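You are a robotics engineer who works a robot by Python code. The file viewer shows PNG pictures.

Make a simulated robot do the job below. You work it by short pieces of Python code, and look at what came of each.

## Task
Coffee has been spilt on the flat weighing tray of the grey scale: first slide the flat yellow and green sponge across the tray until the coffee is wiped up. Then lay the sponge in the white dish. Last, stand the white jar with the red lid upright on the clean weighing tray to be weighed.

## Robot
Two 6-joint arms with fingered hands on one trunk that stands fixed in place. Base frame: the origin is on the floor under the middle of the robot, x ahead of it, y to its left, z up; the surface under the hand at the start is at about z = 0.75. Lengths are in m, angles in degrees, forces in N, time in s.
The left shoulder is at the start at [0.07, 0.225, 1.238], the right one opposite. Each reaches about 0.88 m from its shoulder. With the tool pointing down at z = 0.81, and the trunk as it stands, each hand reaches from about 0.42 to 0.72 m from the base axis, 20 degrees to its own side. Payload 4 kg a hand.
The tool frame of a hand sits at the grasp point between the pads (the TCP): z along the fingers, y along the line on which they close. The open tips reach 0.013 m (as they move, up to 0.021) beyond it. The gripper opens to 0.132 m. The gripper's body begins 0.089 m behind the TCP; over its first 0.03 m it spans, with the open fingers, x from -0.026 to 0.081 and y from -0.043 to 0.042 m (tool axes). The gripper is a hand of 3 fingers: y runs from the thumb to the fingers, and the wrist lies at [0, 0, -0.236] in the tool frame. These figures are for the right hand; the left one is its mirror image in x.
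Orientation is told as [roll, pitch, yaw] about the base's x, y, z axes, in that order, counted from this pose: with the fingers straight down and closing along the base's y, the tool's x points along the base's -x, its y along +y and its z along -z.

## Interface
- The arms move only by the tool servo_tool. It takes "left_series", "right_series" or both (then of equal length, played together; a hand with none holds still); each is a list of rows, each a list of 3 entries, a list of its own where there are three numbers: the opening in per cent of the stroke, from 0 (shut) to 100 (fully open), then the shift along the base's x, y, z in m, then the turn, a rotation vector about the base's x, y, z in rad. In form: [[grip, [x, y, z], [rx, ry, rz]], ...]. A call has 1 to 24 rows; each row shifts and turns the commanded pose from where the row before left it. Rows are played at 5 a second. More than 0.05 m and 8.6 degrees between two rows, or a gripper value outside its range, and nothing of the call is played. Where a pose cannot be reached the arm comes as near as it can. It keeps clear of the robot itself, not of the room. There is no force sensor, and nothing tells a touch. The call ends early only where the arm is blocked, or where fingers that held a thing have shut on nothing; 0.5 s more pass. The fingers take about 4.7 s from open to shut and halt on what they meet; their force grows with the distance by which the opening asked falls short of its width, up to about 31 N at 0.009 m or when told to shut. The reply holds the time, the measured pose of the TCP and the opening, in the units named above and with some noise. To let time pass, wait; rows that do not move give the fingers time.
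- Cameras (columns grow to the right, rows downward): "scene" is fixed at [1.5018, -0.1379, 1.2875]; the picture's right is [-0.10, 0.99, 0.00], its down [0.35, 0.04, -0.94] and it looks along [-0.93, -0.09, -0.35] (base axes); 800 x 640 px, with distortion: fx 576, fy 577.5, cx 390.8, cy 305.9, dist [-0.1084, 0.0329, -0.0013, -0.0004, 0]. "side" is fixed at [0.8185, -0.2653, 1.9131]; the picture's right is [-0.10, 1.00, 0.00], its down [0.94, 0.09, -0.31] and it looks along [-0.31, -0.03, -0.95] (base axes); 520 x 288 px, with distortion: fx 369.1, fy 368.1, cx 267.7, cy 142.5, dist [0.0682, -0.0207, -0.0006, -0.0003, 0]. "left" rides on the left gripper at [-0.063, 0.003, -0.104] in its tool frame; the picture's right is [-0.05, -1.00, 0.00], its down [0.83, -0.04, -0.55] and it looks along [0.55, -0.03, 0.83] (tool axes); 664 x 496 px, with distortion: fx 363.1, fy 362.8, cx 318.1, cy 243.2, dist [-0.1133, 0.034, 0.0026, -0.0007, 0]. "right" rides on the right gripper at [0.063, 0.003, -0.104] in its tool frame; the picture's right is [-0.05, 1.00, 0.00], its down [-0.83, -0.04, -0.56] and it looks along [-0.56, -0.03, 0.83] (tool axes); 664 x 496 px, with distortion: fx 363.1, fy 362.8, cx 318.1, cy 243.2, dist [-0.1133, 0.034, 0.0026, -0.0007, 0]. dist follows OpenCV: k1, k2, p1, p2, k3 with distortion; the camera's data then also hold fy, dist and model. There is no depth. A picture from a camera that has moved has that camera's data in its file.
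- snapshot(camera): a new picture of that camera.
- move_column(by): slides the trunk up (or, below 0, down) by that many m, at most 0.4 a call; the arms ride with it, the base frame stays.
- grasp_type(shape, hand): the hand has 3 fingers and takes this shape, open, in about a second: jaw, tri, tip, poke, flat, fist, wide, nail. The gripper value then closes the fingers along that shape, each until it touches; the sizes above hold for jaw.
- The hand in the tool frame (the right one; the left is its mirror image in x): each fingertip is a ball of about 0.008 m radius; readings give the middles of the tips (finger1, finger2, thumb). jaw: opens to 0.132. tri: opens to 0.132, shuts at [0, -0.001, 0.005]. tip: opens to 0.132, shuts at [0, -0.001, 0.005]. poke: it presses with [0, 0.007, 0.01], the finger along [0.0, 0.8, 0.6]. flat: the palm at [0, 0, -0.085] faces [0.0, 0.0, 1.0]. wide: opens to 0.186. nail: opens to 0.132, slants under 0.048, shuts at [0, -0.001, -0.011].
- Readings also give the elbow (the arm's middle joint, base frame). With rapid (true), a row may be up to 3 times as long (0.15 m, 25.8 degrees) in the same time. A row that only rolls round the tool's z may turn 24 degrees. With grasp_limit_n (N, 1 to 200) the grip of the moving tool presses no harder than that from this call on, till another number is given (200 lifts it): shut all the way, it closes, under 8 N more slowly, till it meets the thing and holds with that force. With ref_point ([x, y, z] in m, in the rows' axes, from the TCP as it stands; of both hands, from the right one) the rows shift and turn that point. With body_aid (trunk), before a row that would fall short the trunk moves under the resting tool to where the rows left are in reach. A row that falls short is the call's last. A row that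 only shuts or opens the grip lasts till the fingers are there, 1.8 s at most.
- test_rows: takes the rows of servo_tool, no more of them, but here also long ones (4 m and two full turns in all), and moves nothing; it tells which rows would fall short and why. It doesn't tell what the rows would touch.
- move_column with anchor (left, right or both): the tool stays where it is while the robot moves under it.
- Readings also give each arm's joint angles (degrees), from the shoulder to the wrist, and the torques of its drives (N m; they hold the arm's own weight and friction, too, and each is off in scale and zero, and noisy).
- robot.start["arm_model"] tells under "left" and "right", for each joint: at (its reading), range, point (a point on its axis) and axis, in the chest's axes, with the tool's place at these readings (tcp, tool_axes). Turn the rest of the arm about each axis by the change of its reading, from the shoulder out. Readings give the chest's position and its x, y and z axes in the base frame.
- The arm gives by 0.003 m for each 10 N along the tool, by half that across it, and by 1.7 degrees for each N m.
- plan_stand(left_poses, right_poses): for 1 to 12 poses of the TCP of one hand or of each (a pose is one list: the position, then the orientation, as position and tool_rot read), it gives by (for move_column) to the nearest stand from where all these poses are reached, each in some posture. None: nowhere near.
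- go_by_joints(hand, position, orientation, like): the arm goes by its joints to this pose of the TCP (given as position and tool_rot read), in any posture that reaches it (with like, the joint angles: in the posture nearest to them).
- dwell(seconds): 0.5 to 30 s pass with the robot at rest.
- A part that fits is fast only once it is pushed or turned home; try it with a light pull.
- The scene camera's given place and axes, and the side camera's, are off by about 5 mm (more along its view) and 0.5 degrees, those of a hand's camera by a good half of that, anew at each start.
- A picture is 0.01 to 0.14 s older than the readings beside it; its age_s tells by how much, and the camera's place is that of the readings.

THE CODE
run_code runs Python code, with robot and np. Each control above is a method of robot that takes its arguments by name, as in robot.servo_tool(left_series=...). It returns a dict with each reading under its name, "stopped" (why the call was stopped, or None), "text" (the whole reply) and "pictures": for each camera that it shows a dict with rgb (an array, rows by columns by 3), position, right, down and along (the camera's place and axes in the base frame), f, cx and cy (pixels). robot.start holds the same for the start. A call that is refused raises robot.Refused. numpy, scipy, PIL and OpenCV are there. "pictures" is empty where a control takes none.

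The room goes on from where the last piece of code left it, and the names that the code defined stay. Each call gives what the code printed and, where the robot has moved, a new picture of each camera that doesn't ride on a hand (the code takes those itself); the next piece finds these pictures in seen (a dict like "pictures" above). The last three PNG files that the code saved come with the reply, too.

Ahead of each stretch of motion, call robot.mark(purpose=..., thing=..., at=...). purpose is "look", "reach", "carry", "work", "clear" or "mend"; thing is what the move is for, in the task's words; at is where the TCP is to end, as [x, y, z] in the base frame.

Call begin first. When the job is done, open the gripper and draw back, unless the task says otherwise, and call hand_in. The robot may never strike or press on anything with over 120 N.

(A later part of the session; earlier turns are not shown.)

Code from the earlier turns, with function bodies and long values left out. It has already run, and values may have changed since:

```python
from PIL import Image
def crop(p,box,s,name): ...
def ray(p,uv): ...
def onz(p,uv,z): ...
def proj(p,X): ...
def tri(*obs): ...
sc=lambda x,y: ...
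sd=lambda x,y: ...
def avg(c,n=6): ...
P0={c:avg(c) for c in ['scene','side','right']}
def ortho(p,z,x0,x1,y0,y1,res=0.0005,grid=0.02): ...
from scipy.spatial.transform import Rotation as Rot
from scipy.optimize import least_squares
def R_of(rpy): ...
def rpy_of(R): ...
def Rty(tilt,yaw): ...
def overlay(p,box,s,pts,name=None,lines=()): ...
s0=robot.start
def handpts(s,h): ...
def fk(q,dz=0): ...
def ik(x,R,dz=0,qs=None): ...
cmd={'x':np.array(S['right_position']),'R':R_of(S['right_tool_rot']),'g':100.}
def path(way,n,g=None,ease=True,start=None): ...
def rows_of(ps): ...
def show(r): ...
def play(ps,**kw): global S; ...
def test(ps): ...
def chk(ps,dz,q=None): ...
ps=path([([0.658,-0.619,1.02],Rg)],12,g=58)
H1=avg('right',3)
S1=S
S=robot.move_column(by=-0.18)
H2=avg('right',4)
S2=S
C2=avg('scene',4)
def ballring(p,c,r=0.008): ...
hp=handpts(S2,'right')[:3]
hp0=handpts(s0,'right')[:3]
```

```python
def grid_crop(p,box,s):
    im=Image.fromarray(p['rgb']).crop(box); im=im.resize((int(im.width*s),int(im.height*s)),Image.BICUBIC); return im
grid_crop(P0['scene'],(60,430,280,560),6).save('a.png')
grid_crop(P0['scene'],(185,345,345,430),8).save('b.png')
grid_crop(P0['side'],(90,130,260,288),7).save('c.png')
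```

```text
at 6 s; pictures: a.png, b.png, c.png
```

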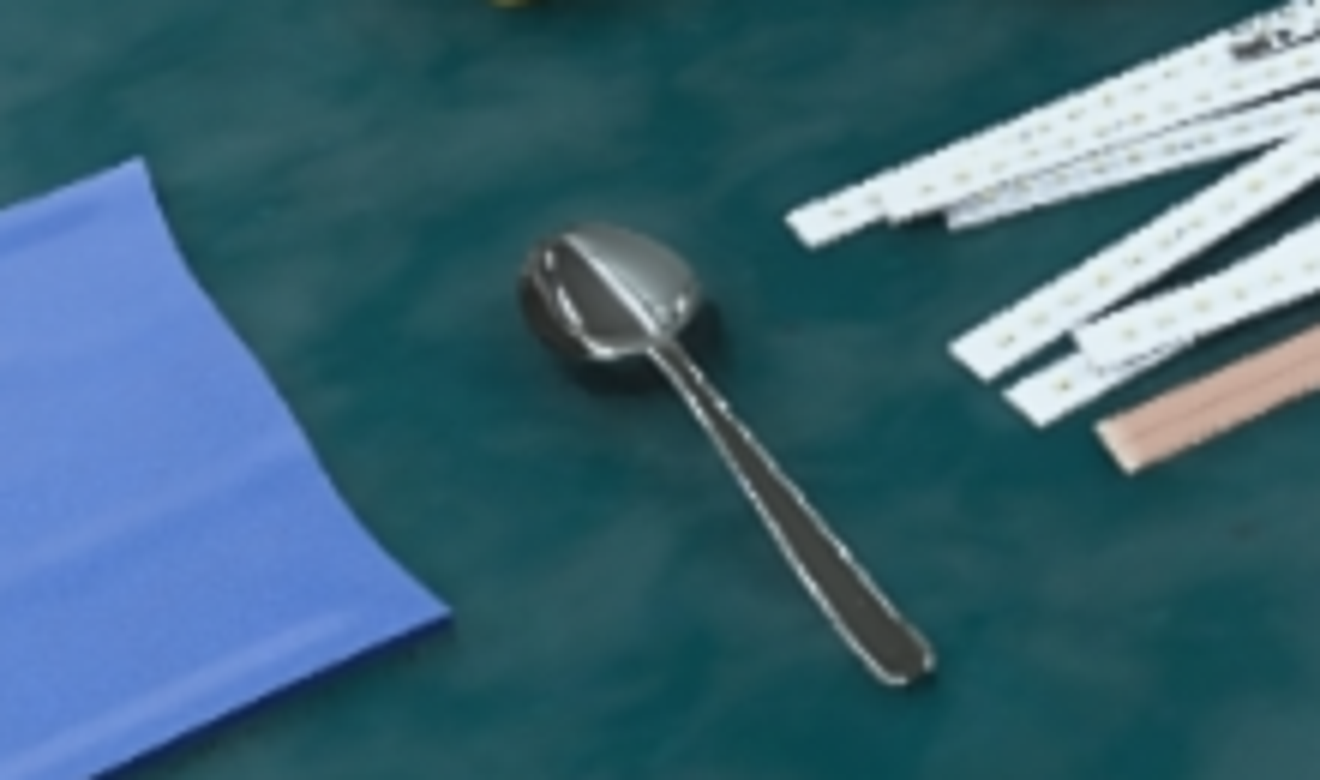

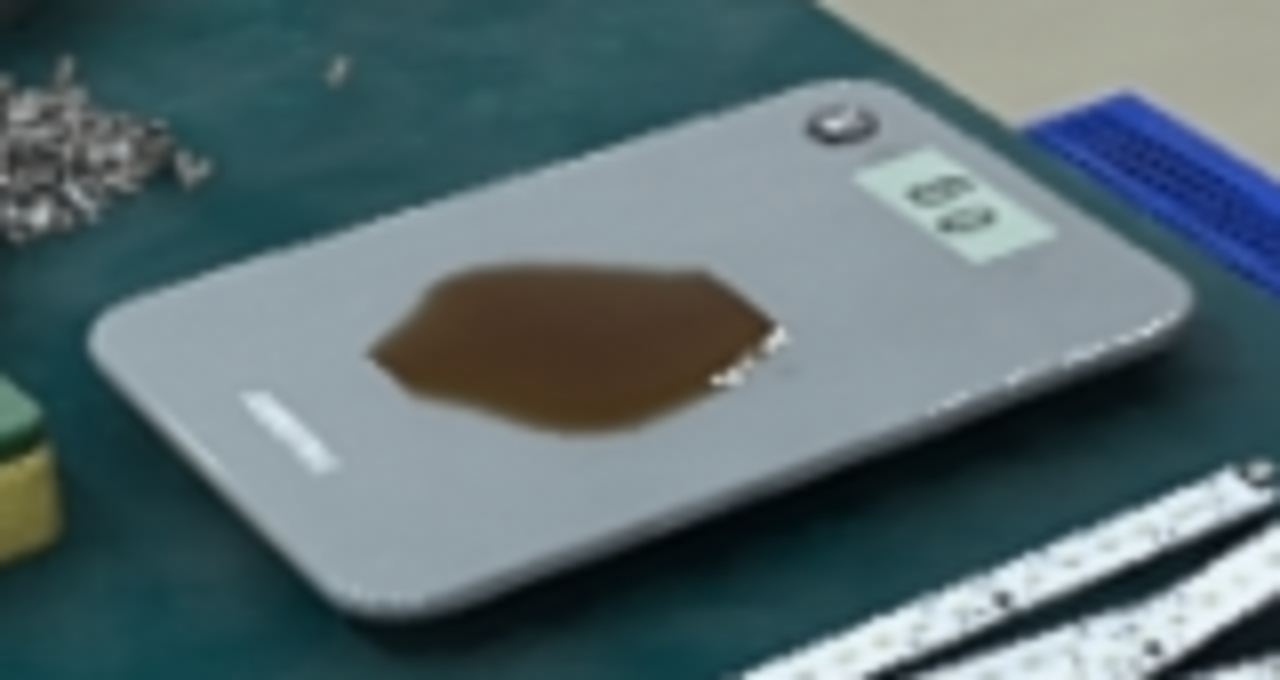

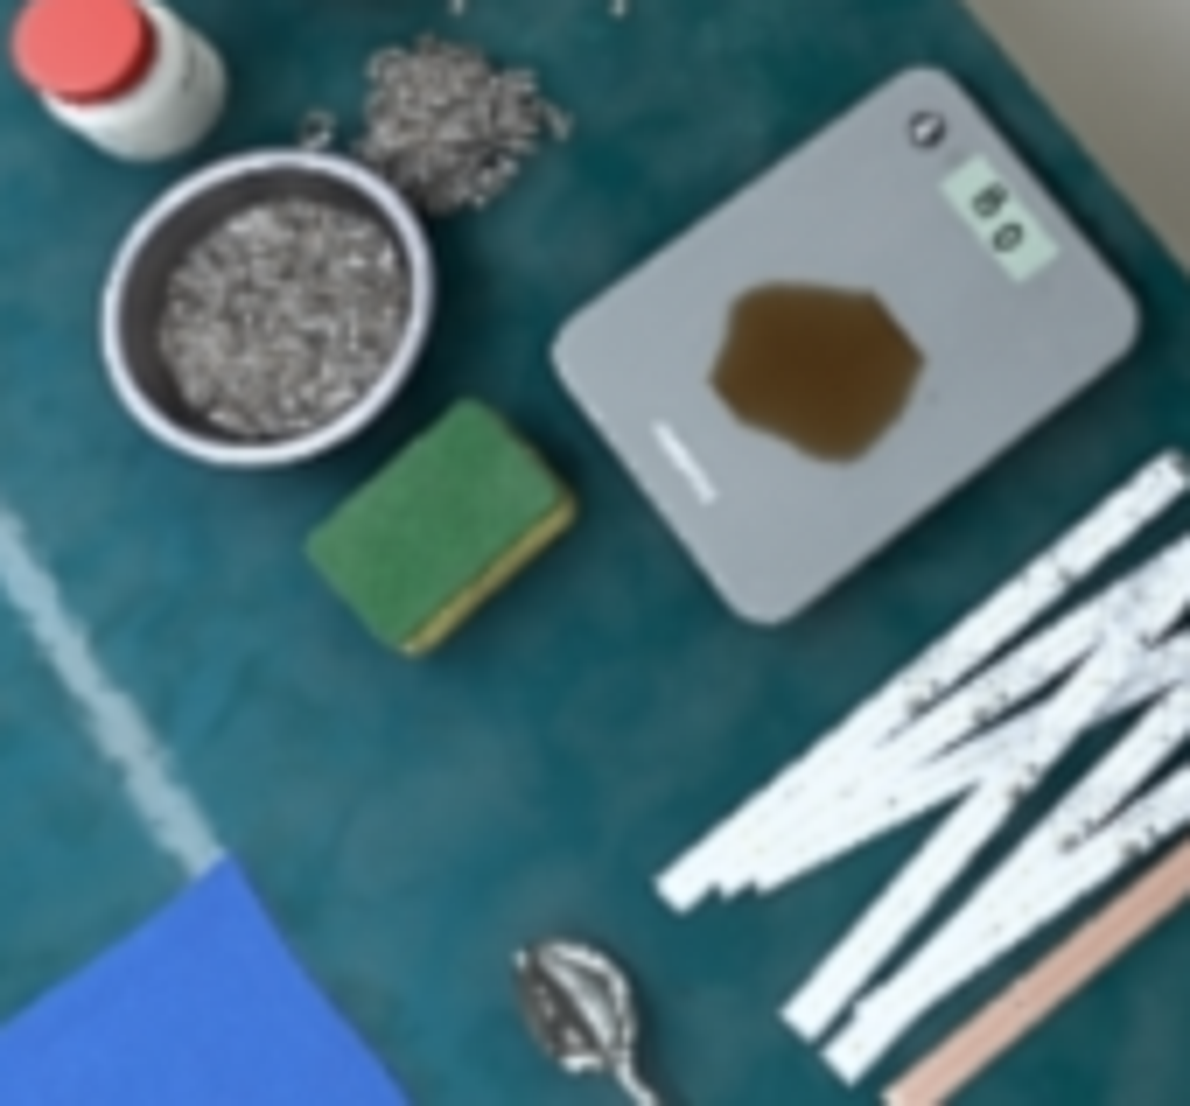

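```python
def U(x0,y0,s): return lambda x,y:(x0+x/s-.5,y0+y/s-.5)
sa=U(60,430,6);sb=U(185,345,8);sj=U(90,310,8);dc=U(90,130,7);d6=U(80,85,6);h0=U(0,100,2);h03=U(130,120,3);h2x=U(0,0,2);h23=U(80,20,3)
CAM={'sc':P0['scene'],'sd':P0['side'],'h0':P0['right'],'h1':H1,'h2':H2}
PTS={
'clothA':[('sc',sa(141,155)),('sd',dc(228,851)),('h0',h0(351,627)),('h1',h2x(720,256)),('h2',h2x(754,525))],
'clothB':[('sc',sa(453,610)),('h0',h0(601,733)),('h1',h2x(1080,262))],
'strip1':[('sc',sa(798,233)),('sd',dc(668,897)),('h0',h0(611,622)),('h1',h2x(1039,55)),('h2',h2x(1222,327))],
'strip2':[('sc',sa(968,365)),('sd',dc(795,1028)),('h0',h0(702,657)),('h1',h2x(1198,48))],
'strip3':[('sc',sa(1022,411)),('sd',dc(836,1070)),('h0',h0(728,666)),('h1',h2x(1246,45))],
'disp':[('sc',sb(955,205)),('sd',dc(1000,218)),('h0',h03(792,283.5))],
'tare':[('sc',sb(842,121)),('sd',dc(927,130)),('h0',h03(663,170))],
'logo':[('sc',sb(289,432)),('sd',dc(685,463)),('h0',h03(427,613))],
'cof1':[('sc',sb(706,270)),('sd',dc(873,289)),('h0',h03(617,403))],
'screw':[('sc',sb(339,70)),('sd',d6(590,271)),('h0',h0(324,41))],
'screw2':[('sd',d6(452,269)),('h0',h0(163,71)),('sc',sb(66,72))],
}
KN=[('h2',hp[0],(450,173.5)),('h2',hp[1],(441,233.5)),('h2',hp[2],(174.5,217.5)),('h0',hp0[0],(533,171)),('h0',hp0[1],(516,233)),('h0',hp0[2],(101,221.5)),
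('sc',hp0[2],U(215,120,6)(165,882)),('sc',hp0[1],U(215,120,6)(586,905)),('sc',hp[2],U(110,260,6)(288,562)),('sc',handpts(s0,'left')[2],U(610,130,5)(111,922))]
SPE=[('h2',h23(*p)) for p in [(548,240),(574,400),(601,565),(1007,230),(970,400),(933,560),(640,603),(890,595),(610,189),(950,179)]]+[('h1',h2x(*p)) for p in [(600,121),(700,117),(569,5),(576,95),(730,5),(724,95)]]+[('sc',sj(*p)) for p in [(340,721),(630,612),(720,618),(785,676),(770,718),(470,839),(320,770),(380,830)]]+[('h0',h03(*p)) for p in [(80,762),(170,803),(220,792),(290,712),(190,613),(280,665),(85,700),(135,632)]]
BWE=[('h2',h2x(*p)) for p in [(5,46),(150,69),(300,145),(400,237),(458,355),(420,440),(170,475),(30,429)]]+[('h1',h2x(*p)) for p in [(152,3),(240,115),(375,163),(480,110),(512,20)]]+[('sd',dc(*p)) for p in [(101,325),(290,148),(434,285),(245,466)]]+[('sc',sj(*p)) for p in [(57,572),(470,375),(675,462),(280,656)]]
def corr(p,v):
    p=dict(p);B=np.stack([p['right'],p['down'],p['along']],1)
    u_,_,vt=np.linalg.svd(B);B=u_@vt
    p['position']=np.array(p['position'])+B@v[:3];B=B@Rot.from_rotvec(v[3:]).as_matrix()
    p['right'],p['down'],p['along']=B.T;return p
names=list(PTS)
X0=np.array([tri(*[(CAM[c],uv) for c,uv in PTS[n]])[0] for n in names])
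def unpack(v):
    C={'sc':corr(CAM['sc'],v[0:6]),'sd':corr(CAM['sd'],v[6:12])}
    for i,h in enumerate(['h0','h1','h2']): C[h]=corr(CAM[h],v[12:18]+v[18+6*i:24+6*i])
    return C,v[36:42],v[42:46],v[46:].reshape(-1,3)
def edge_res(p,uv,z,fn):
    uv=np.array(uv);a=fn(onz(p,uv,z));g=np.hypot(fn(onz(p,uv+[.1,0],z))-a,fn(onz(p,uv+[0,.1],z))-a)*10;return a/g
def res(v):
    C,sp,bw,X=unpack(v);r=[]
    d=np.radians
    r+=list(v[0:6]/([.004,.004,.007]+[d(.4)]*3))+list(v[6:12]/([.004,.004,.007]+[d(.4)]*3))+list(v[12:18]/([.0025,.0025,.004]+[d(.25)]*3))+list(v[18:36]/(([.0005]*3+[d(.1)]*3)*3))
    for n,x in zip(names,X):
        for c,uv in PTS[n]: r+=list((proj(C[c],x)[0]-uv)/(.35 if c[0]=='s' else .7))
    for c,x,uv in KN: r+=list((proj(C[c],x)[0]-uv)/(.7 if c[0]=='s' else 2))
    u=np.array([np.cos(sp[2]),np.sin(sp[2])]);w=np.array([-u[1],u[0]])
    fs=lambda x:max(abs((x[:2]-sp[:2])@u)-sp[3]/2,abs((x[:2]-sp[:2])@w)-sp[4]/2)
    fb=lambda x:np.linalg.norm(x[:2]-bw[:2])-bw[2]
    for c,uv in SPE: r.append(edge_res(C[c],uv,sp[5],fs)/(.5 if c[0]=='s' else 1))
    for c,uv in BWE: r.append(edge_res(C[c],uv,bw[3],fb)/(.7 if c[0]=='s' else 1.5))
    return np.array(r)
v0=np.r_[np.zeros(36),[.671,-.634,np.radians(-39.5),.096,.062,.781],[.588,-.726,.072,.783],X0.ravel()]
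sol=least_squares(res,v0,x_scale=0.002,loss='soft_l1',diff_step=None,max_nfev=40)
V=sol.x;C,sp,bw,X=unpack(V)
print(sol.cost,len(sol.fun));print(V[:18].reshape(3,6));print('sponge',sp,np.degrees(sp[2]));print('bowl',bw)
for n,x in zip(names,X):print(n,x)
print(np.round(sol.fun,1))
sd_=np.sqrt(np.diag(np.linalg.inv(sol.jac.T@sol.jac)));print(sd_[36:46])
```

```text
24.00768218873733 187
[[-0.0005 -0.0011 -0.0012 -0.002  -0.0012  0.0053]
 [-0.0008 -0.0014  0.0027  0.0032 -0.0017 -0.0022]
 [ 0.0024  0.0031  0.0039  0.0002  0.0022  0.0036]]
sponge [ 0.6736 -0.6363 -0.6974  0.0953  0.0647  0.7819] -39.956661177556654
bowl [ 0.5855 -0.7276  0.0715  0.7842]
clothA [ 0.815  -0.7016  0.7559]
clothB [ 0.9631 -0.533   0.7559]
strip1 [ 0.8178 -0.5146  0.7519]
strip2 [ 0.8635 -0.4518  0.7524]
strip3 [ 0.8777 -0.4328  0.7519]
disp [ 0.5104 -0.4129  0.7689]
tare [ 0.472  -0.4515  0.7712]
logo [ 0.636 -0.537  0.769]
cof1 [ 0.5497 -0.4656  0.7689]
screw [ 0.4185 -0.6086  0.753 ]
screw2 [ 0.4248 -0.6853  0.752 ]
[-0.1 -0.3 -0.2 -0.3 -0.2  0.8 -0.2 -0.3  0.4  0.5 -0.2 -0.3  0.9  1.2
  1.   0.1  0.5  0.8 -0.   0.4 -0.1  0.3  0.2 -0.1  0.4  0.3  0.3 -0.4
  0.   0.1 -0.2 -0.5 -0.1  0.1 -0.   0.2  0.2  0.6 -0.  -0.9 -0.7  0.5
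 -0.4 -0.1  0.6  0.2 -0.7 -0.2  0.9 -0.1  0.2 -0.8  0.4 -0.3 -0.1  0.7
  0.7 -0.  -0.1  0.1 -0.4  0.1 -0.1 -0.2  0.7  0.2 -0.1 -0.3 -0.1  0.2
  0.4 -0.   0.2 -0.1 -0.5 -0.1 -0.1  0.5  0.1  0.  -0.2 -0.1  0.1  0.
  0.2  0.1 -0.  -0.4 -0.2  0.2 -0.1  0.1 -0.8 -0.4  0.8 -0.  -1.1 -0.1
 -0.2  0.2  1.4 -0.4 -0.  -0.1  0.5  0.5 -0.2 -0.1 -0.1  0.4  0.4 -0.3
 -0.4 -0.4  0.2 -0.7 -0.2  0.2 -0.3  0.3 -1.  -0.1  0.4  0.4 -0.4  1.7
  0.6 -0.3  0.3 -0.1  0.8  1.7  0.2  0.2 -0.4 -0.1  0.2 -0.4  0.1  0.2
 -0.2 -0.3 -0.6 -0.1  0.5 -0.1  0.2  0.5 -0.5 -0.1  0.4  1.8  0.7 -0.6
  0.2  2.2 -0.2 -0.1  0.5  0.5  0.5  0.2  3.1  1.2 -0.2 -0.6 -0.6  1.3
  0.1 -0.9  0.7 -0.5  0.3  1.7 -0.6 -0.5 -0.1 -1.2 -0.   0.1  0.1  0.4
  0.8  0.2  0.5 -0.   0.9]
[0.0007 0.0006 0.0063 0.0006 0.0005 0.0008 0.0008 0.001  0.0005 0.0012]
at 6 s; pictures: none, as the robot has not moved
```

```python
def cal(p,c): return corr(p,{'scene':V[0:6],'side':V[6:12],'right':V[12:18]}[c])
def on_toolx(p,uv,s,xv):
    R=R_of(s['right_tool_rot']);x=np.array(s['right_position']);o,d=ray(p,uv);o=R.T@(o-x);d=R.T@d
    return o+d*(xv-o[0])/d[0]
for xv in [0.008,0.009,0.010,0.011]:
    print(xv,on_toolx(C['h2'],h2x(259,459),S2,xv),on_toolx(C['h2'],h2x(193,480),S2,xv),on_toolx(C['h2'],h2x(326,445),S2,xv),on_toolx(cal(C2,'scene'),U(110,260,6)(272,496),S2,-xv))
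    print('   finger',on_toolx(C['h2'],h2x(1031,347),S2,xv+.012),on_toolx(cal(C2,'scene'),U(110,260,6)(402,608),S2,-xv-.012))
    print('   finger k2',on_toolx(C['h2'],h2x(1210,482),S2,xv+.013),on_toolx(cal(C2,'scene'),U(110,260,6)(433,494),S2,-xv-.013))
Cs,Cd=C['sc'],C['sd']
print('lid',tri((Cs,sj(228,135)),(Cd,d6(126,300))))
# dish rim
DE=[(Cs,sj(*p)) for p in [(467,205),(710,100),(853,152),(600,252)]]+[(Cd,d6(*p)) for p in [(233,175),(345,73),(434,155),(325,256)]]
f=lambda v:[edge_res(p,uv,v[3],lambda x:np.linalg.norm(x[:2]-v[:2])-v[2]) for p,uv in DE]
s=least_squares(f,[.385,-.745,.053,.783]);print('dish',s.x,s.fun)
ortho(C['h0'],0.769,0.42,0.72,-0.62,-0.32,res=0.0003,grid=0.02).save('a.png')
```

```text
0.008 [ 0.008  -0.0528 -0.014 ] [ 0.008  -0.0608 -0.019 ] [ 0.008  -0.0435 -0.011 ] [-0.008  -0.0532 -0.0164]
   finger [ 0.02    0.0568 -0.015 ] [-0.02    0.0568 -0.0153]
   finger k2 [ 0.021   0.0581 -0.0497] [-0.021   0.0593 -0.0495]
0.009 [ 0.009  -0.0517 -0.0158] [ 0.009  -0.0595 -0.0206] [ 0.009  -0.0425 -0.0128] [-0.009  -0.0514 -0.0168]
   finger [ 0.021   0.0555 -0.0172] [-0.021   0.0584 -0.0158]
   finger k2 [ 0.022   0.0567 -0.0511] [-0.022   0.0609 -0.0499]
0.01 [ 0.01   -0.0506 -0.0175] [ 0.01   -0.0582 -0.0223] [ 0.01   -0.0416 -0.0146] [-0.01   -0.0495 -0.0173]
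   finger [ 0.022   0.0542 -0.0195] [-0.022   0.0601 -0.0162]
   finger k2 [ 0.023   0.0554 -0.0525] [-0.023   0.0626 -0.0503]
0.011 [ 0.011  -0.0494 -0.0193] [ 0.011  -0.0569 -0.0239] [ 0.011  -0.0406 -0.0164] [-0.011  -0.0476 -0.0178]
   finger [ 0.023   0.0529 -0.0217] [-0.023   0.0618 -0.0167]
   finger k2 [ 0.024   0.054  -0.0539] [-0.024   0.0643 -0.0507]
lid (array([ 0.4862, -0.8133,  0.8365]), [0.0007, 0.0007])
dish [ 0.3805 -0.7495  0.0535  0.7832] [-0.2705  0.0951 -0.2741  0.1633  0.0984  0.2502  0.1023  0.2528]
at 6 s; pictures: a.png
```

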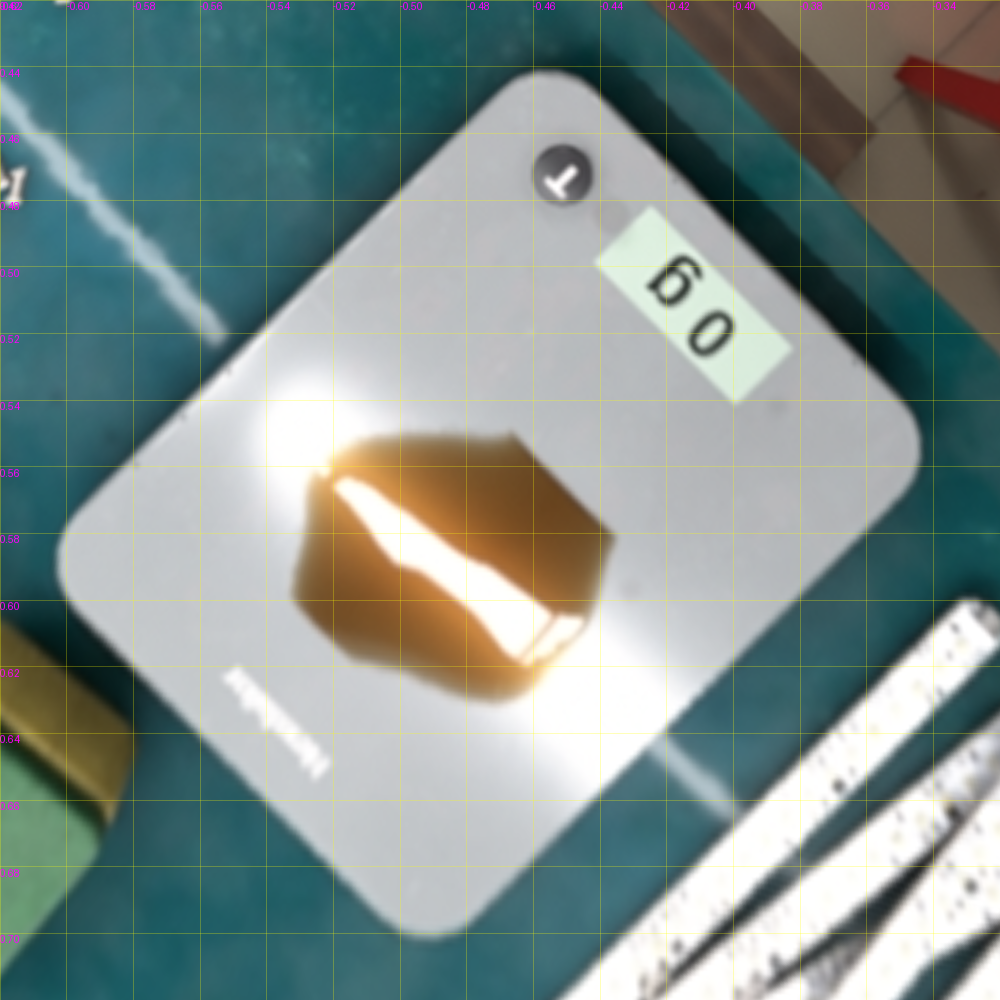

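```python
Rg=Rty(24,-40)
us=np.array([np.cos(np.radians(-40)),np.sin(np.radians(-40)),0]);vs=np.array([-us[1],us[0],0]);Z=np.array([0,0,1.])
SPC=np.array([sp[0],sp[1],0])
G=SPC-0.0048*us+0.0036*vs+0.7731*Z
A=SPC-0.008*us+0.0013*vs+0.800*Z
ps=path([(A,Rg)],6,g=55)
ps2=path([(G,Rg)],5,start=dict(x=A,R=Rg,g=55))
chk(ps+ps2,-0.18);test(ps+ps2)
t=robot.test_rows(right_series=rows_of(ps+ps2))['text']
if t.startswith('every row'):
    robot.mark(purpose='reach',thing='yellow and green sponge',at=[round(float(a),4) for a in G])
    play(ps)
    H3=cal(avg('right',4),'right');S3=S
    hp3=handpts(S,'right')[:3]
    def rect(c,u,v,L,W): return np.array([c+a*u*L/2+b*v*W/2 for a,b in [(1,1),(1,-1),(-1,-1),(-1,1),(1,1)]])
    def circ(x,y,r,z): t=np.linspace(0,2*np.pi,60);return np.stack([x+r*np.cos(t),y+r*np.sin(t),z+0*t],1)
    overlay(H3,(80,0,560,320),3,hp3,'a.png',[ballring(H3,c) for c in hp3]+[rect(SPC+sp[5]*Z,us,vs,sp[3],sp[4]),circ(*bw)[:25]])
    print((hp3-SPC)@np.array([us,vs,Z]).T)
    print(H3['position'])
```

```text
[ 0.6401 -0.6238  0.8385] [  0. -24. -38.] [129.  42.   0.  61. 142.  39. 113.] 0.0
[ 0.6456 -0.625   0.8309] [  0. -24. -39.] [126.  41.   0.  58. 144.  39. 112.] 0.0
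[ 0.6527 -0.6267  0.8212] [  0. -24. -39.] [123.  40.   0.  55. 148.  39. 110.] 0.0
[ 0.6599 -0.6283  0.8115] [  0. -24. -40.] [119.  39.   0.  51. 152.  39. 109.] 0.0
[ 0.6654 -0.6296  0.8039] [  0. -24. -40.] [116.  38.   0.  48. 155.  40. 107.] 0.0
[ 0.6683 -0.6302  0.8   ] [  0. -24. -40.] [115.  38.   0.  47. 156.  40. 107.] 0.0
[ 0.6688 -0.6302  0.7967] [  0. -24. -40.] [114.  38.   0.  46. 157.  40. 107.] 0.0
[ 0.6697 -0.6303  0.7903] [  0. -24. -40.] [113.  37.   0.  46. 158.  40. 106.] 0.0
[ 0.6708 -0.6304  0.7828] [  0. -24. -40.] [112.  37.   0.  45. 159.  39. 106.] 0.0
[ 0.6717 -0.6305  0.7764] [  0. -24. -40.] [110.  37.   0.  44. 160.  39. 105.] 0.0
[ 0.6722 -0.6305  0.7731] [  0. -24. -40.] [110.  37.   0.  43. 161.  39. 105.] 0.0
max step 0.012157046413463355 0.3902567215229752
right hand would fall short: row 9 (row 9: joint 4 at its end (1 is at the shoulder); short by 0.007 m and 0.0 degrees; another posture of the arm reaches the last pose; with body_aid the robot looks for a place from which the rows are in reach)
right fingertips at the last pose, as now bent (base frame): [[0.696, -0.589, 0.762], [0.713, -0.604, 0.772], [0.644, -0.667, 0.768]]
at 6 s; pictures: scene, side
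```

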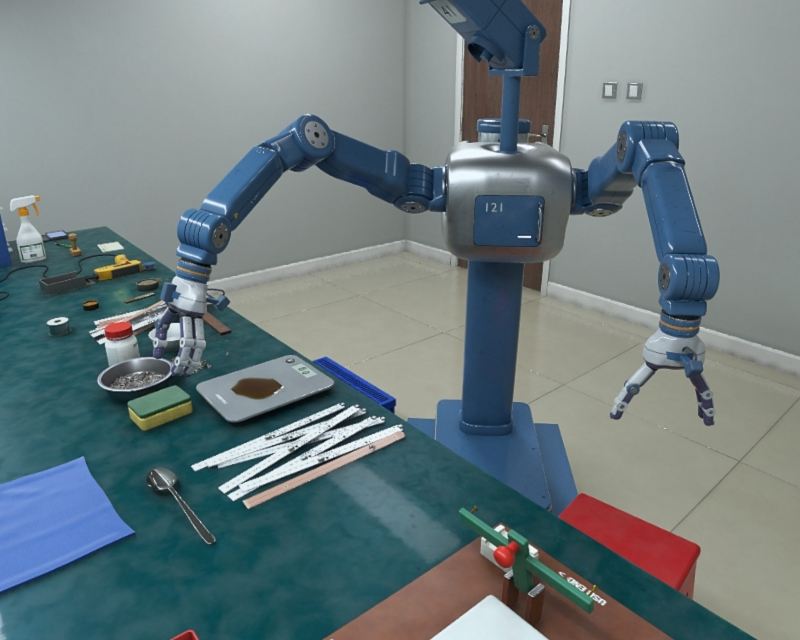

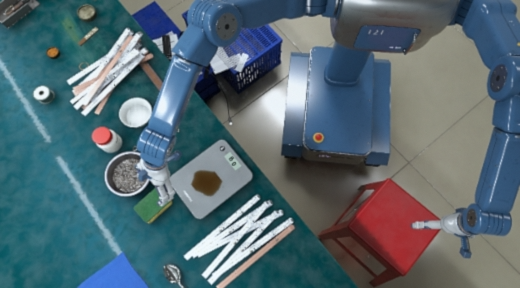

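```python
def rect(c,u,v,L,W): return np.array([c+a*u*L/2+b*v*W/2 for a,b in [(1,1),(1,-1),(-1,-1),(-1,1),(1,1)]])
def circ(x,y,r,z): t=np.linspace(0,2*np.pi,60);return np.stack([x+r*np.cos(t),y+r*np.sin(t),z+0*t],1)
print(fk(np.array(S['right_joint angles']),-0.178)[0],S['right_position'])
ut=np.array([np.cos(np.radians(-44)),np.sin(np.radians(-44)),0]);vt=np.array([-ut[1],ut[0],0])
CF=np.array([0.589,-0.487,0])
def tst(way):
    return robot.test_rows(right_series=rows_of([(cmd['g'],np.array(x,float),R) for x,R in way]))['text'].split('\nright fingertips')[0]
for t in [25,26,27,28,29]:
    R=Rty(t,-40)
    print(t,tst([(A,R),(G,R)]),np.round(ik(G,R,-0.178)[0]))
    for y in [-40,-35,-30]:
        Rw=Rty(t,y)
        way=[(CF+0.05*vt+0.79*Z,Rw),(CF+0.79*Z,Rw),(CF-0.06*vt+0.79*Z,Rw)]
        print('   ',y,tst(way),[np.round(ik(x,Rw,-0.178)[0]) for x,_ in way[1:]])
```

```text
[ 0.6381 -0.622   0.8437] [0.6372, -0.6231, 0.8424]
25 every row is in reach [110.  37.   0.  45. 159.  37. 106.]
    -40 every row is in reach [array([139.,  39.,   0.,  97.,  99.,  30., 167.]), array([148.,  56.,   0., 101.,  86.,  39., 164.])]
    -35 every row is in reach [array([140.,  41.,   0.,  97.,  98.,  29., 162.]), array([149.,  59.,   0., 101.,  85.,  39., 158.])]
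    -30 every row is in reach [array([141.,  43.,   0.,  98.,  98.,  28., 155.]), array([151.,  62.,   0., 101.,  85.,  39., 150.])]
26 every row is in reach [111.  37.   0.  47. 157.  35. 108.]
    -40 every row is in reach [array([139.,  39.,   0.,  98.,  95.,  30., 170.]), array([148.,  56.,   0., 102.,  83.,  40., 167.])]
    -35 every row is in reach [array([140.,  42.,   0.,  98.,  94.,  29., 165.]), array([150.,  60.,   0., 102.,  82.,  39., 160.])]
    -30 every row is in reach [array([141.,  44.,   0.,  99.,  95.,  28., 158.]), array([152.,  63.,   0., 102.,  83.,  39., 152.])]
27 every row is in reach [112.  38.   0.  49. 155.  33. 110.]
    -40 every row is in reach [array([139.,  39.,   0.,  98.,  93.,  30., 172.]), array([148.,  57.,   0., 103.,  80.,  40., 169.])]
    -35 every row is in reach [array([140.,  42.,   0.,  99.,  91.,  29., 168.]), array([150.,  60.,   0., 103.,  80.,  40., 162.])]
    -30 every row is in reach [array([141.,  44.,   0.,  99.,  91.,  28., 162.]), array([152.,  64.,   0., 103.,  80.,  40., 154.])]
28 every row is in reach [113.  38.   0.  51. 152.  31. 111.]
    -40 every row is in reach [array([139.,  40.,   0.,  98.,  93.,  30., 172.]), array([149.,  58.,   0., 103.,  77.,  40., 171.])]
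    -35 every row is in reach [array([140.,  42.,   0., 100.,  87.,  29., 171.]), array([151.,  61.,   0., 104.,  77.,  40., 164.])]
    -30 every row is in reach [array([141.,  45.,   0., 100.,  87.,  28., 165.]), array([153.,  65.,   0., 104.,  77.,  40., 156.])]
29 every row is in reach [114.  38.   0.  53. 150.  29. 114.]
    -40 right hand would fall short: row 2, 3 (row 2: joint 6 at its end (1 is at the shoulder); short by 0.02 m and 1.0 degrees; another posture of the arm reaches the last pose; with body_aid the robot looks for a place from which the rows are in reach) [array([139.,  40.,   0.,  98.,  93.,  30., 172.]), array([149.,  58.,   0., 104.,  75.,  40., 172.])]
    -35 every row is in reach [array([141.,  42.,   0., 100.,  86.,  29., 172.]), array([151.,  62.,   0., 104.,  74.,  40., 166.])]
    -30 every row is in reach [array([142.,  45.,   0., 101.,  83.,  28., 168.]), array([153.,  66.,   0., 104.,  74.,  41., 157.])]
at 6 s; pictures: scene, side
```

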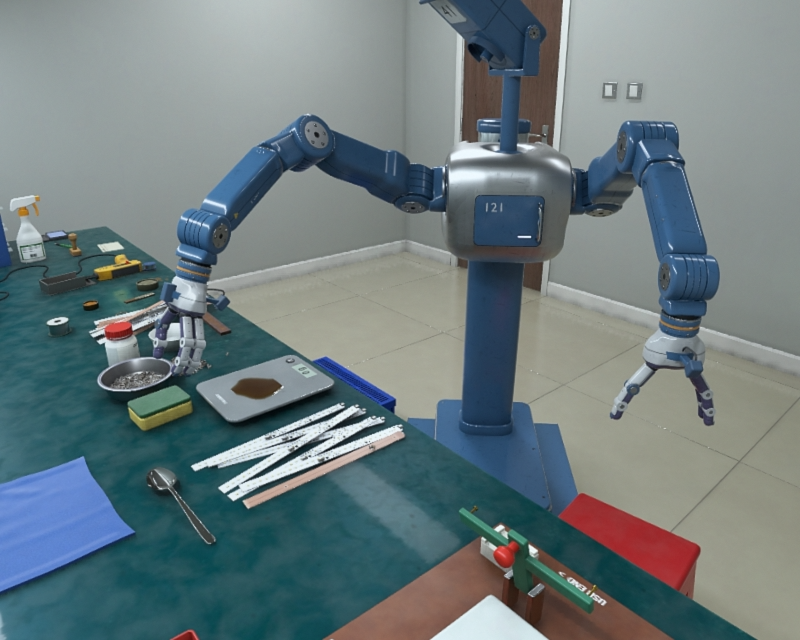

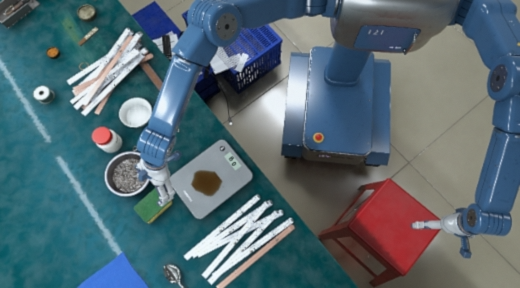

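```python
TG=26.5
Rg=Rty(TG,-40)
ps=path([(A,Rg)],6,g=55)
ps2=path([(G,Rg)],5,start=dict(x=A,R=Rg,g=55))
t=robot.test_rows(right_series=rows_of(ps+ps2))['text'];print(t)
def meas(n=8):
    """TCP pose averaged from the hand camera's reported pose and its picture"""
    ims=[];pp=[]
    for i in range(n):
        p=robot.snapshot(camera='right')['pictures']['right'];ims.append(p['rgb'].astype(float));pp.append(np.r_[p['position'],p['right'],p['down'],p['along']])
    m=np.mean(pp,0);p=dict(p);p['rgb']=np.clip(np.mean(ims,0)+.5,0,255).astype(np.uint8)
    p['position'],p['right'],p['down'],p['along']=m.reshape(4,3)
    return p,np.std(pp,0)[:3]
if t.startswith('every row'):
    robot.mark(purpose='reach',thing='yellow and green sponge',at=[round(float(a),4) for a in G])
    play(ps)
    p,sdv=meas();print(sdv,p['position']-R_of(S['right_tool_rot'])@np.array([0.063,0.003,-0.104]))
    H3=cal(p,'right');S3=S
    hp3=handpts(S,'right')[:3]
    overlay(H3,(80,0,560,320),3,hp3,'a.png',[ballring(H3,c) for c in hp3]+[rect(SPC+sp[5]*Z,us,vs,sp[3],sp[4]),circ(*bw)[:25]])
    print((hp3-SPC)@np.array([us,vs,Z]).T)
```

```text
every row is in reach
right fingertips at the last pose, as now bent (base frame): [[0.696, -0.59, 0.762], [0.713, -0.604, 0.773], [0.644, -0.667, 0.768]]
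stopped None t 8.0
right_position [0.668, -0.6308, 0.7982]
right_tool_rot [0.0, -26.4, -39.9]
right_opening 0.0717
right_fingertips [[0.0122, 0.0441, 0.0049], [-0.0125, 0.0444, 0.0053], [0.0, -0.0451, 0.004]]
right_joint angles [116.9, 38.3, 0.0, 51.1, 151.8, 35.6, 110.4]
right_joint torques [11.75, -4.4, -1.78, -0.3, -1.41, -1.47, -0.19]
chest position [0.0199, 0.0004, 1.0591]
cmd [ 0.6683 -0.6302  0.8   ] [  0.  -26.5 -40. ]
[0. 0. 0.] [ 0.6671 -0.6306  0.7997]
[[-0.0167  0.0448  0.7884]
 [ 0.0056  0.0451  0.799 ]
 [-0.006  -0.0444  0.7946]]
at 8 s; pictures: scene, side, a.png
```

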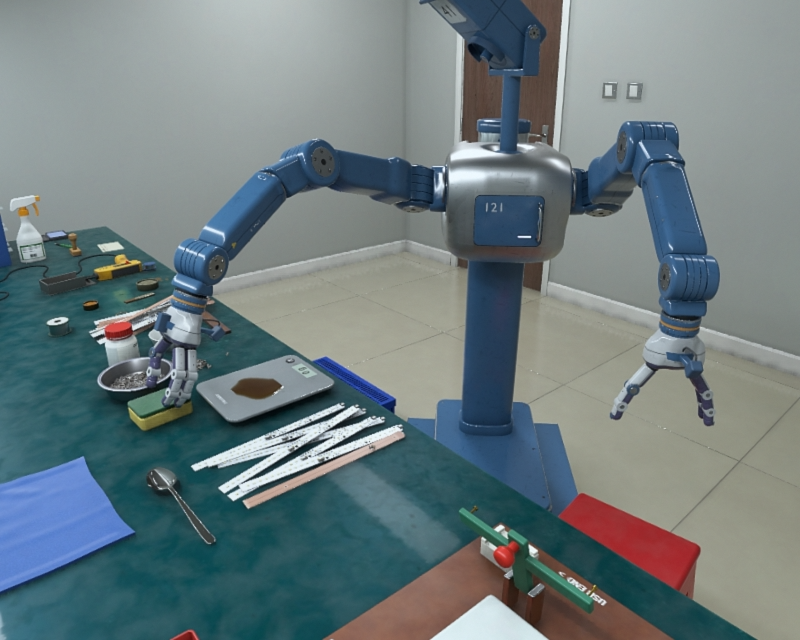

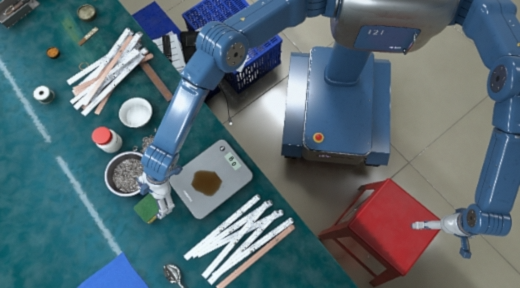

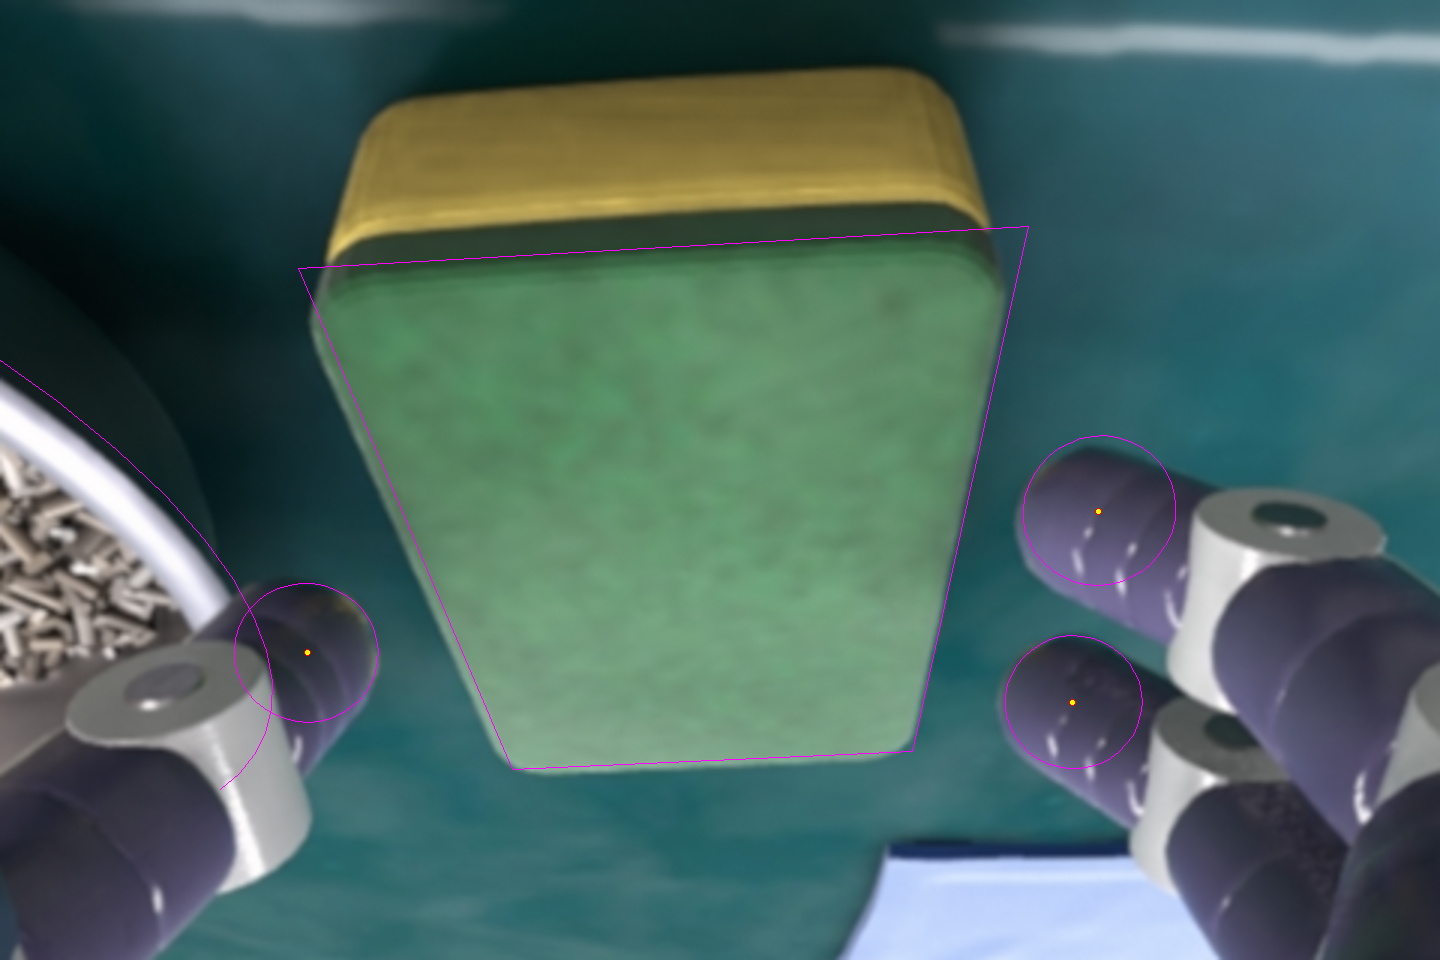

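```python
G=SPC-0.0045*us+0.0036*vs+0.7746*Z
ps=path([(G,Rg)],5)
ps+= [(35,G,Rg)]
play(ps,grasp_limit_n=20)
H4=cal(avg('right',3),'right');S4=S
hp4=handpts(S,'right')[:3]
overlay(H4,(40,0,600,360),2.4,hp4,'a.png',[rect(SPC+sp[5]*Z,us,vs,sp[3],sp[4]),circ(*bw)[:25]])
print((hp4-SPC)@np.array([us,vs,Z]).T)
C4=cal(avg('scene',4),'scene')
overlay(C4,(90,320,240,440),8,[],'b.png');
```

```text
stopped None t 10.4
right_position [0.6733, -0.6305, 0.7733]
right_tool_rot [-0.1, -26.3, -39.8]
right_opening 0.0372
right_fingertips [[0.0124, 0.0252, 0.0038], [-0.0122, 0.0235, 0.0044], [0.0001, -0.025, 0.0026]]
right_joint angles [111.6, 37.2, 0.0, 47.3, 156.8, 34.4, 107.9]
right_joint torques [11.67, -3.76, -1.49, -0.8, -1.3, -1.43, -0.21]
chest position [0.0198, 0.0005, 1.0591]
cmd [ 0.6724 -0.6307  0.7746] [  0.  -26.5 -40. ]
[[-0.0135  0.0295  0.7644]
 [ 0.0089  0.0278  0.7747]
 [-0.0028 -0.0207  0.771 ]]
at 10 s; pictures: scene, side, a.png, b.png
```

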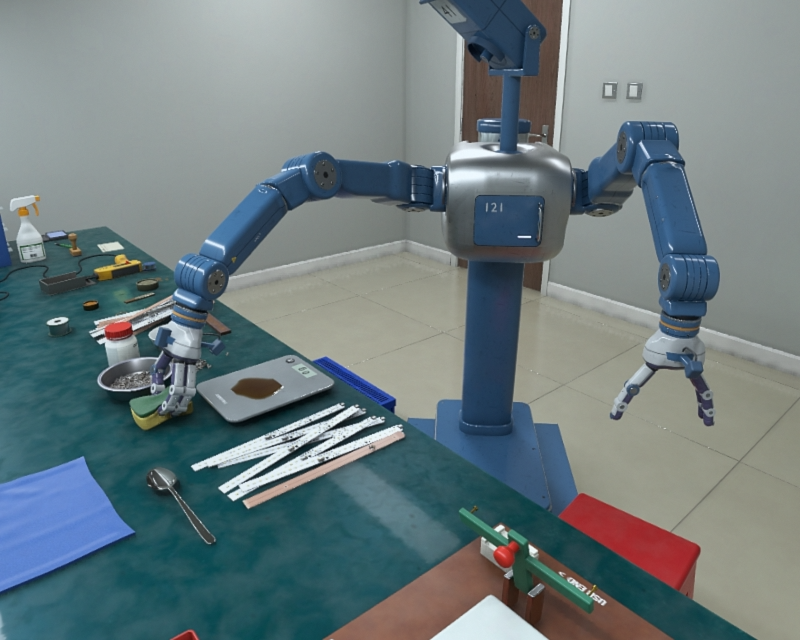

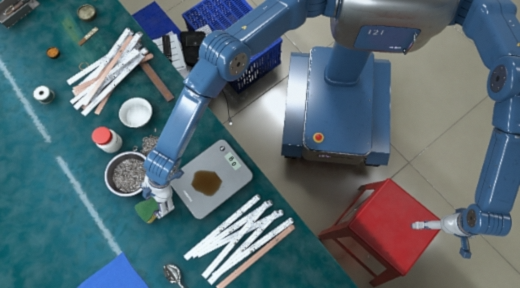

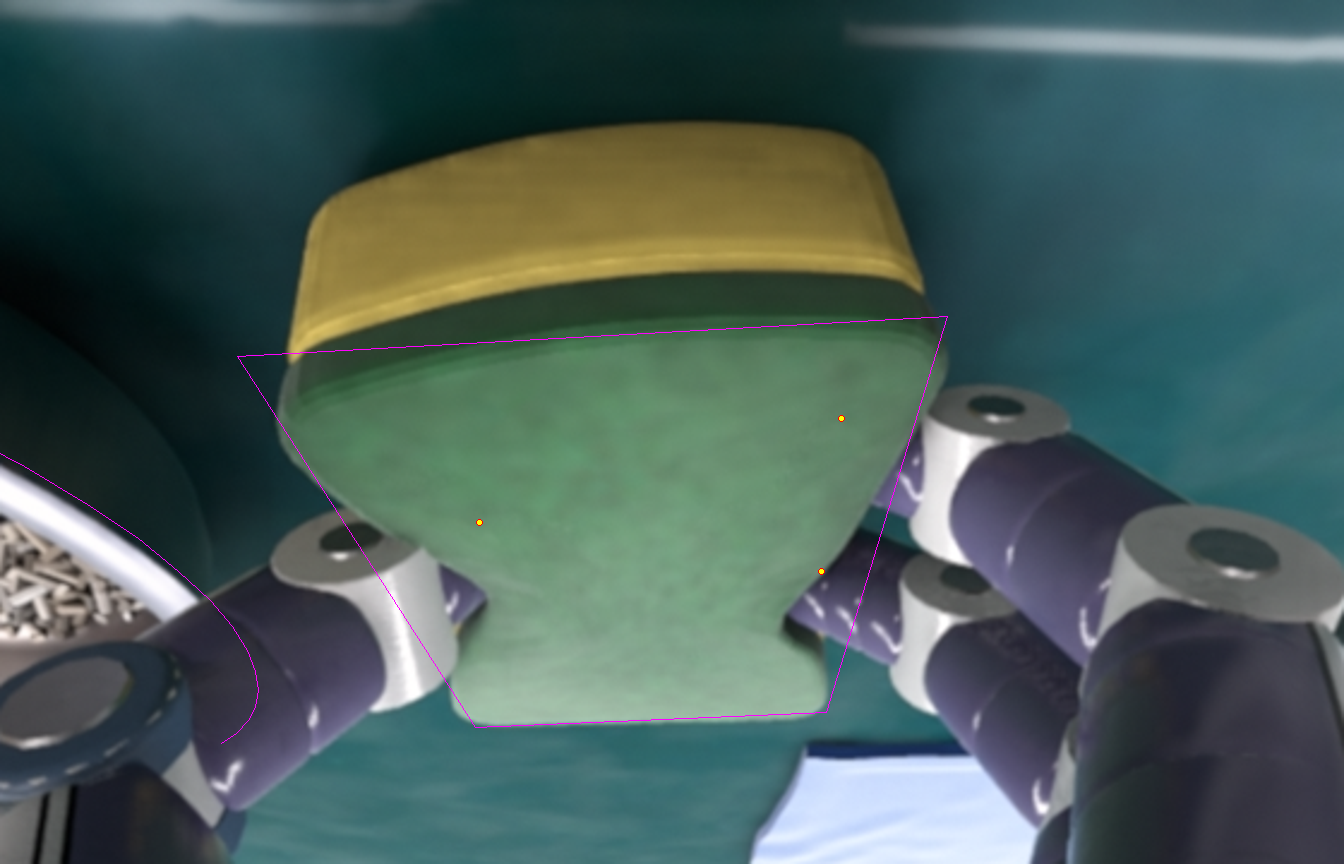

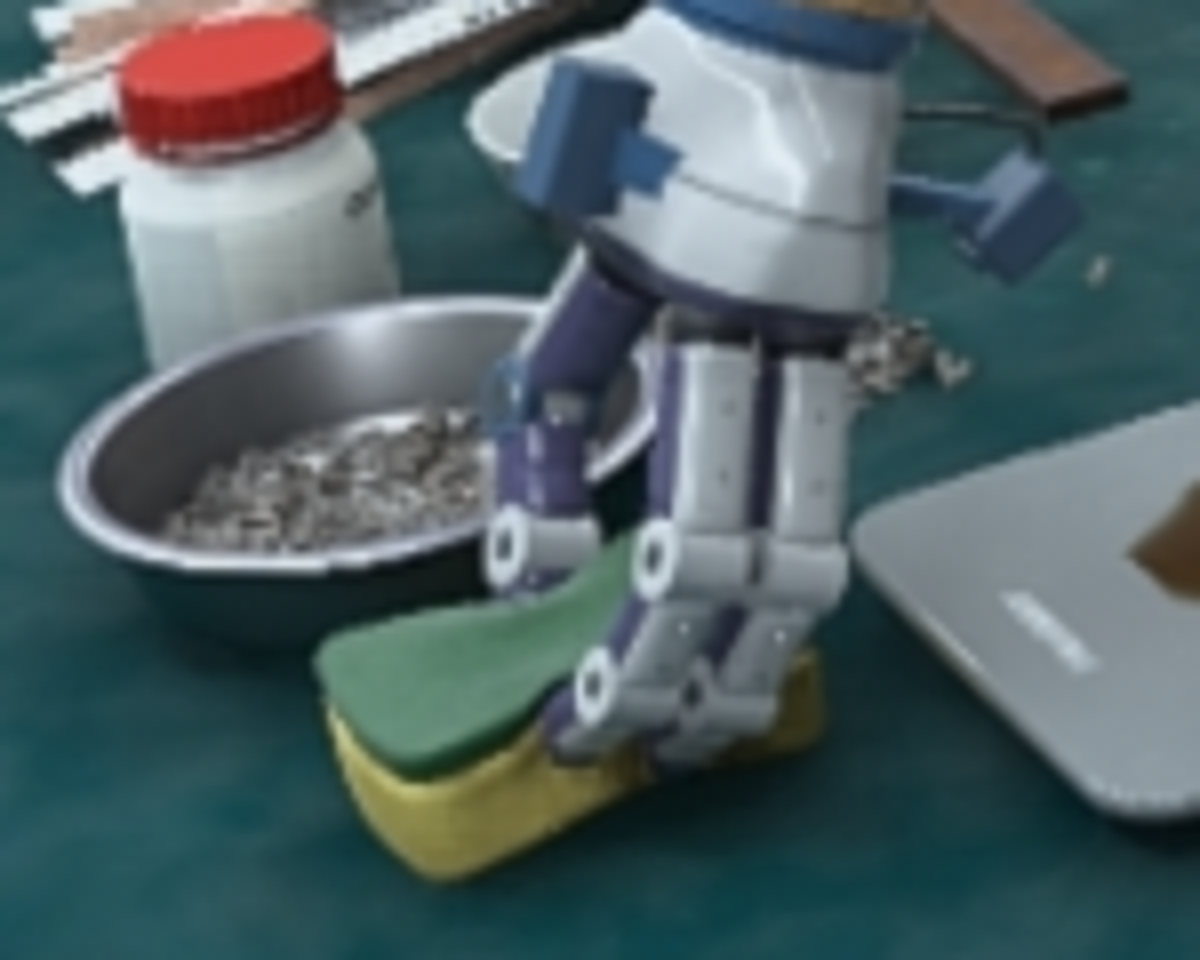

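```python
YW=-35
Rw=Rty(TG,YW)
uw=np.array([np.cos(np.radians(YW)),np.sin(np.radians(YW)),0])
def W(v,z,u=0): return CF+v*vt+u*ut-0.0045*uw+z*Z
ps=path([(G+[-0.002,0.004,0.026],Rg),(0.5*(G+W(-0.074,0.7746))+[0.002,0.004,0.040],Rty(TG,-38)),(W(-0.074,0.806)+0.004*ut,Rw),(W(-0.074,0.7915),Rw)],14)
chk(ps,-0.178)
t=robot.test_rows(right_series=rows_of(ps))['text'];print(t)
if t.startswith('every row'):
    robot.mark(purpose='carry',thing='yellow and green sponge',at=[round(float(a),4) for a in ps[-1][1]])
    play(ps,grasp_limit_n=13)
def look(box=(150,300,350,440),sbox=(140,120,270,230)):
    global H,Cn,Dn
    H=cal(avg('right',3),'right');Cn=cal(avg('scene',5),'scene');Dn=cal(avg('side',5),'side')
    overlay(H,(0,0,664,400),1.8,[],'a.png');overlay(Cn,box,6,[],'b.png');overlay(Dn,sbox,7,[],'c.png')
look()
```

```text
[ 0.6723 -0.6302  0.7817] [  0. -27. -40.] [113.  38.   0.  49. 155.  34. 109.] 0.0
[ 0.6716 -0.6288  0.7931] [  0. -27. -40.] [115.  38.   0.  50. 153.  35. 110.] 0.0
[ 0.67   -0.626   0.8015] [  0. -26. -40.] [117.  38.   0.  52. 151.  35. 112.] 0.0
[ 0.6632 -0.6199  0.8061] [ -0. -26. -40.] [121.  39.   0.  56. 146.  34. 115.] 0.0
[ 0.649  -0.6094  0.8102] [  0. -26. -39.] [126.  41.   0.  64. 138.  32. 121.] 0.0
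[ 0.6295 -0.596   0.8132] [  0. -26. -39.] [132.  44.   0.  73. 126.  32. 130.] 0.0
[ 0.6094 -0.5829  0.8145] [ -0. -26. -38.] [138.  47.   0.  81. 114.  32. 138.] 0.0
[ 0.5911 -0.5717  0.8144] [  0. -26. -37.] [142.  50.   0.  87. 104.  34. 145.] 0.0
[ 0.5713 -0.5607  0.8132] [  0. -26. -37.] [148.  55.   0.  93.  94.  37. 151.] 0.0
[ 0.5543 -0.5514  0.8113] [  0. -26. -36.] [152.  60.   0.  99.  87.  41. 154.] 0.0
[ 0.5428 -0.5446  0.8088] [  0. -26. -35.] [156.  65.   0. 102.  82.  45. 155.] 0.0
[ 0.537  -0.5406  0.8061] [  0. -27. -35.] [157.  67.   0. 104.  79.  47. 156.] 0.0
[ 0.5347 -0.5386  0.7985] [  0. -27. -35.] [156.  68.   0. 104.  78.  47. 157.] 0.0
[ 0.5339 -0.5377  0.7915] [  0. -27. -35.] [155.  67.   0. 104.  77.  46. 158.] 0.0
every row is in reach
right fingertips at the last pose, as now bent (base frame): [[0.543, -0.511, 0.78], [0.56, -0.525, 0.791], [0.522, -0.559, 0.787]]
stopped None t 13.8
right_position [0.5336, -0.5369, 0.7904]
right_tool_rot [-0.2, -26.6, -35.3]
right_opening 0.0415
right_fingertips [[0.012, 0.0295, 0.0058], [-0.0118, 0.0294, 0.0056], [0.0, -0.0325, 0.005]]
right_joint angles [154.4, 66.0, 0.0, 104.0, 77.2, 44.7, 159.0]
right_joint torques [4.5, -10.75, -2.37, 2.46, -1.23, -1.1, -0.19]
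chest position [0.0194, 0.0006, 1.0591]
cmd [ 0.5339 -0.5377  0.7915] [  0.  -26.5 -35. ]
at 14 s; pictures: scene, side, a.png, b.png, c.png
```

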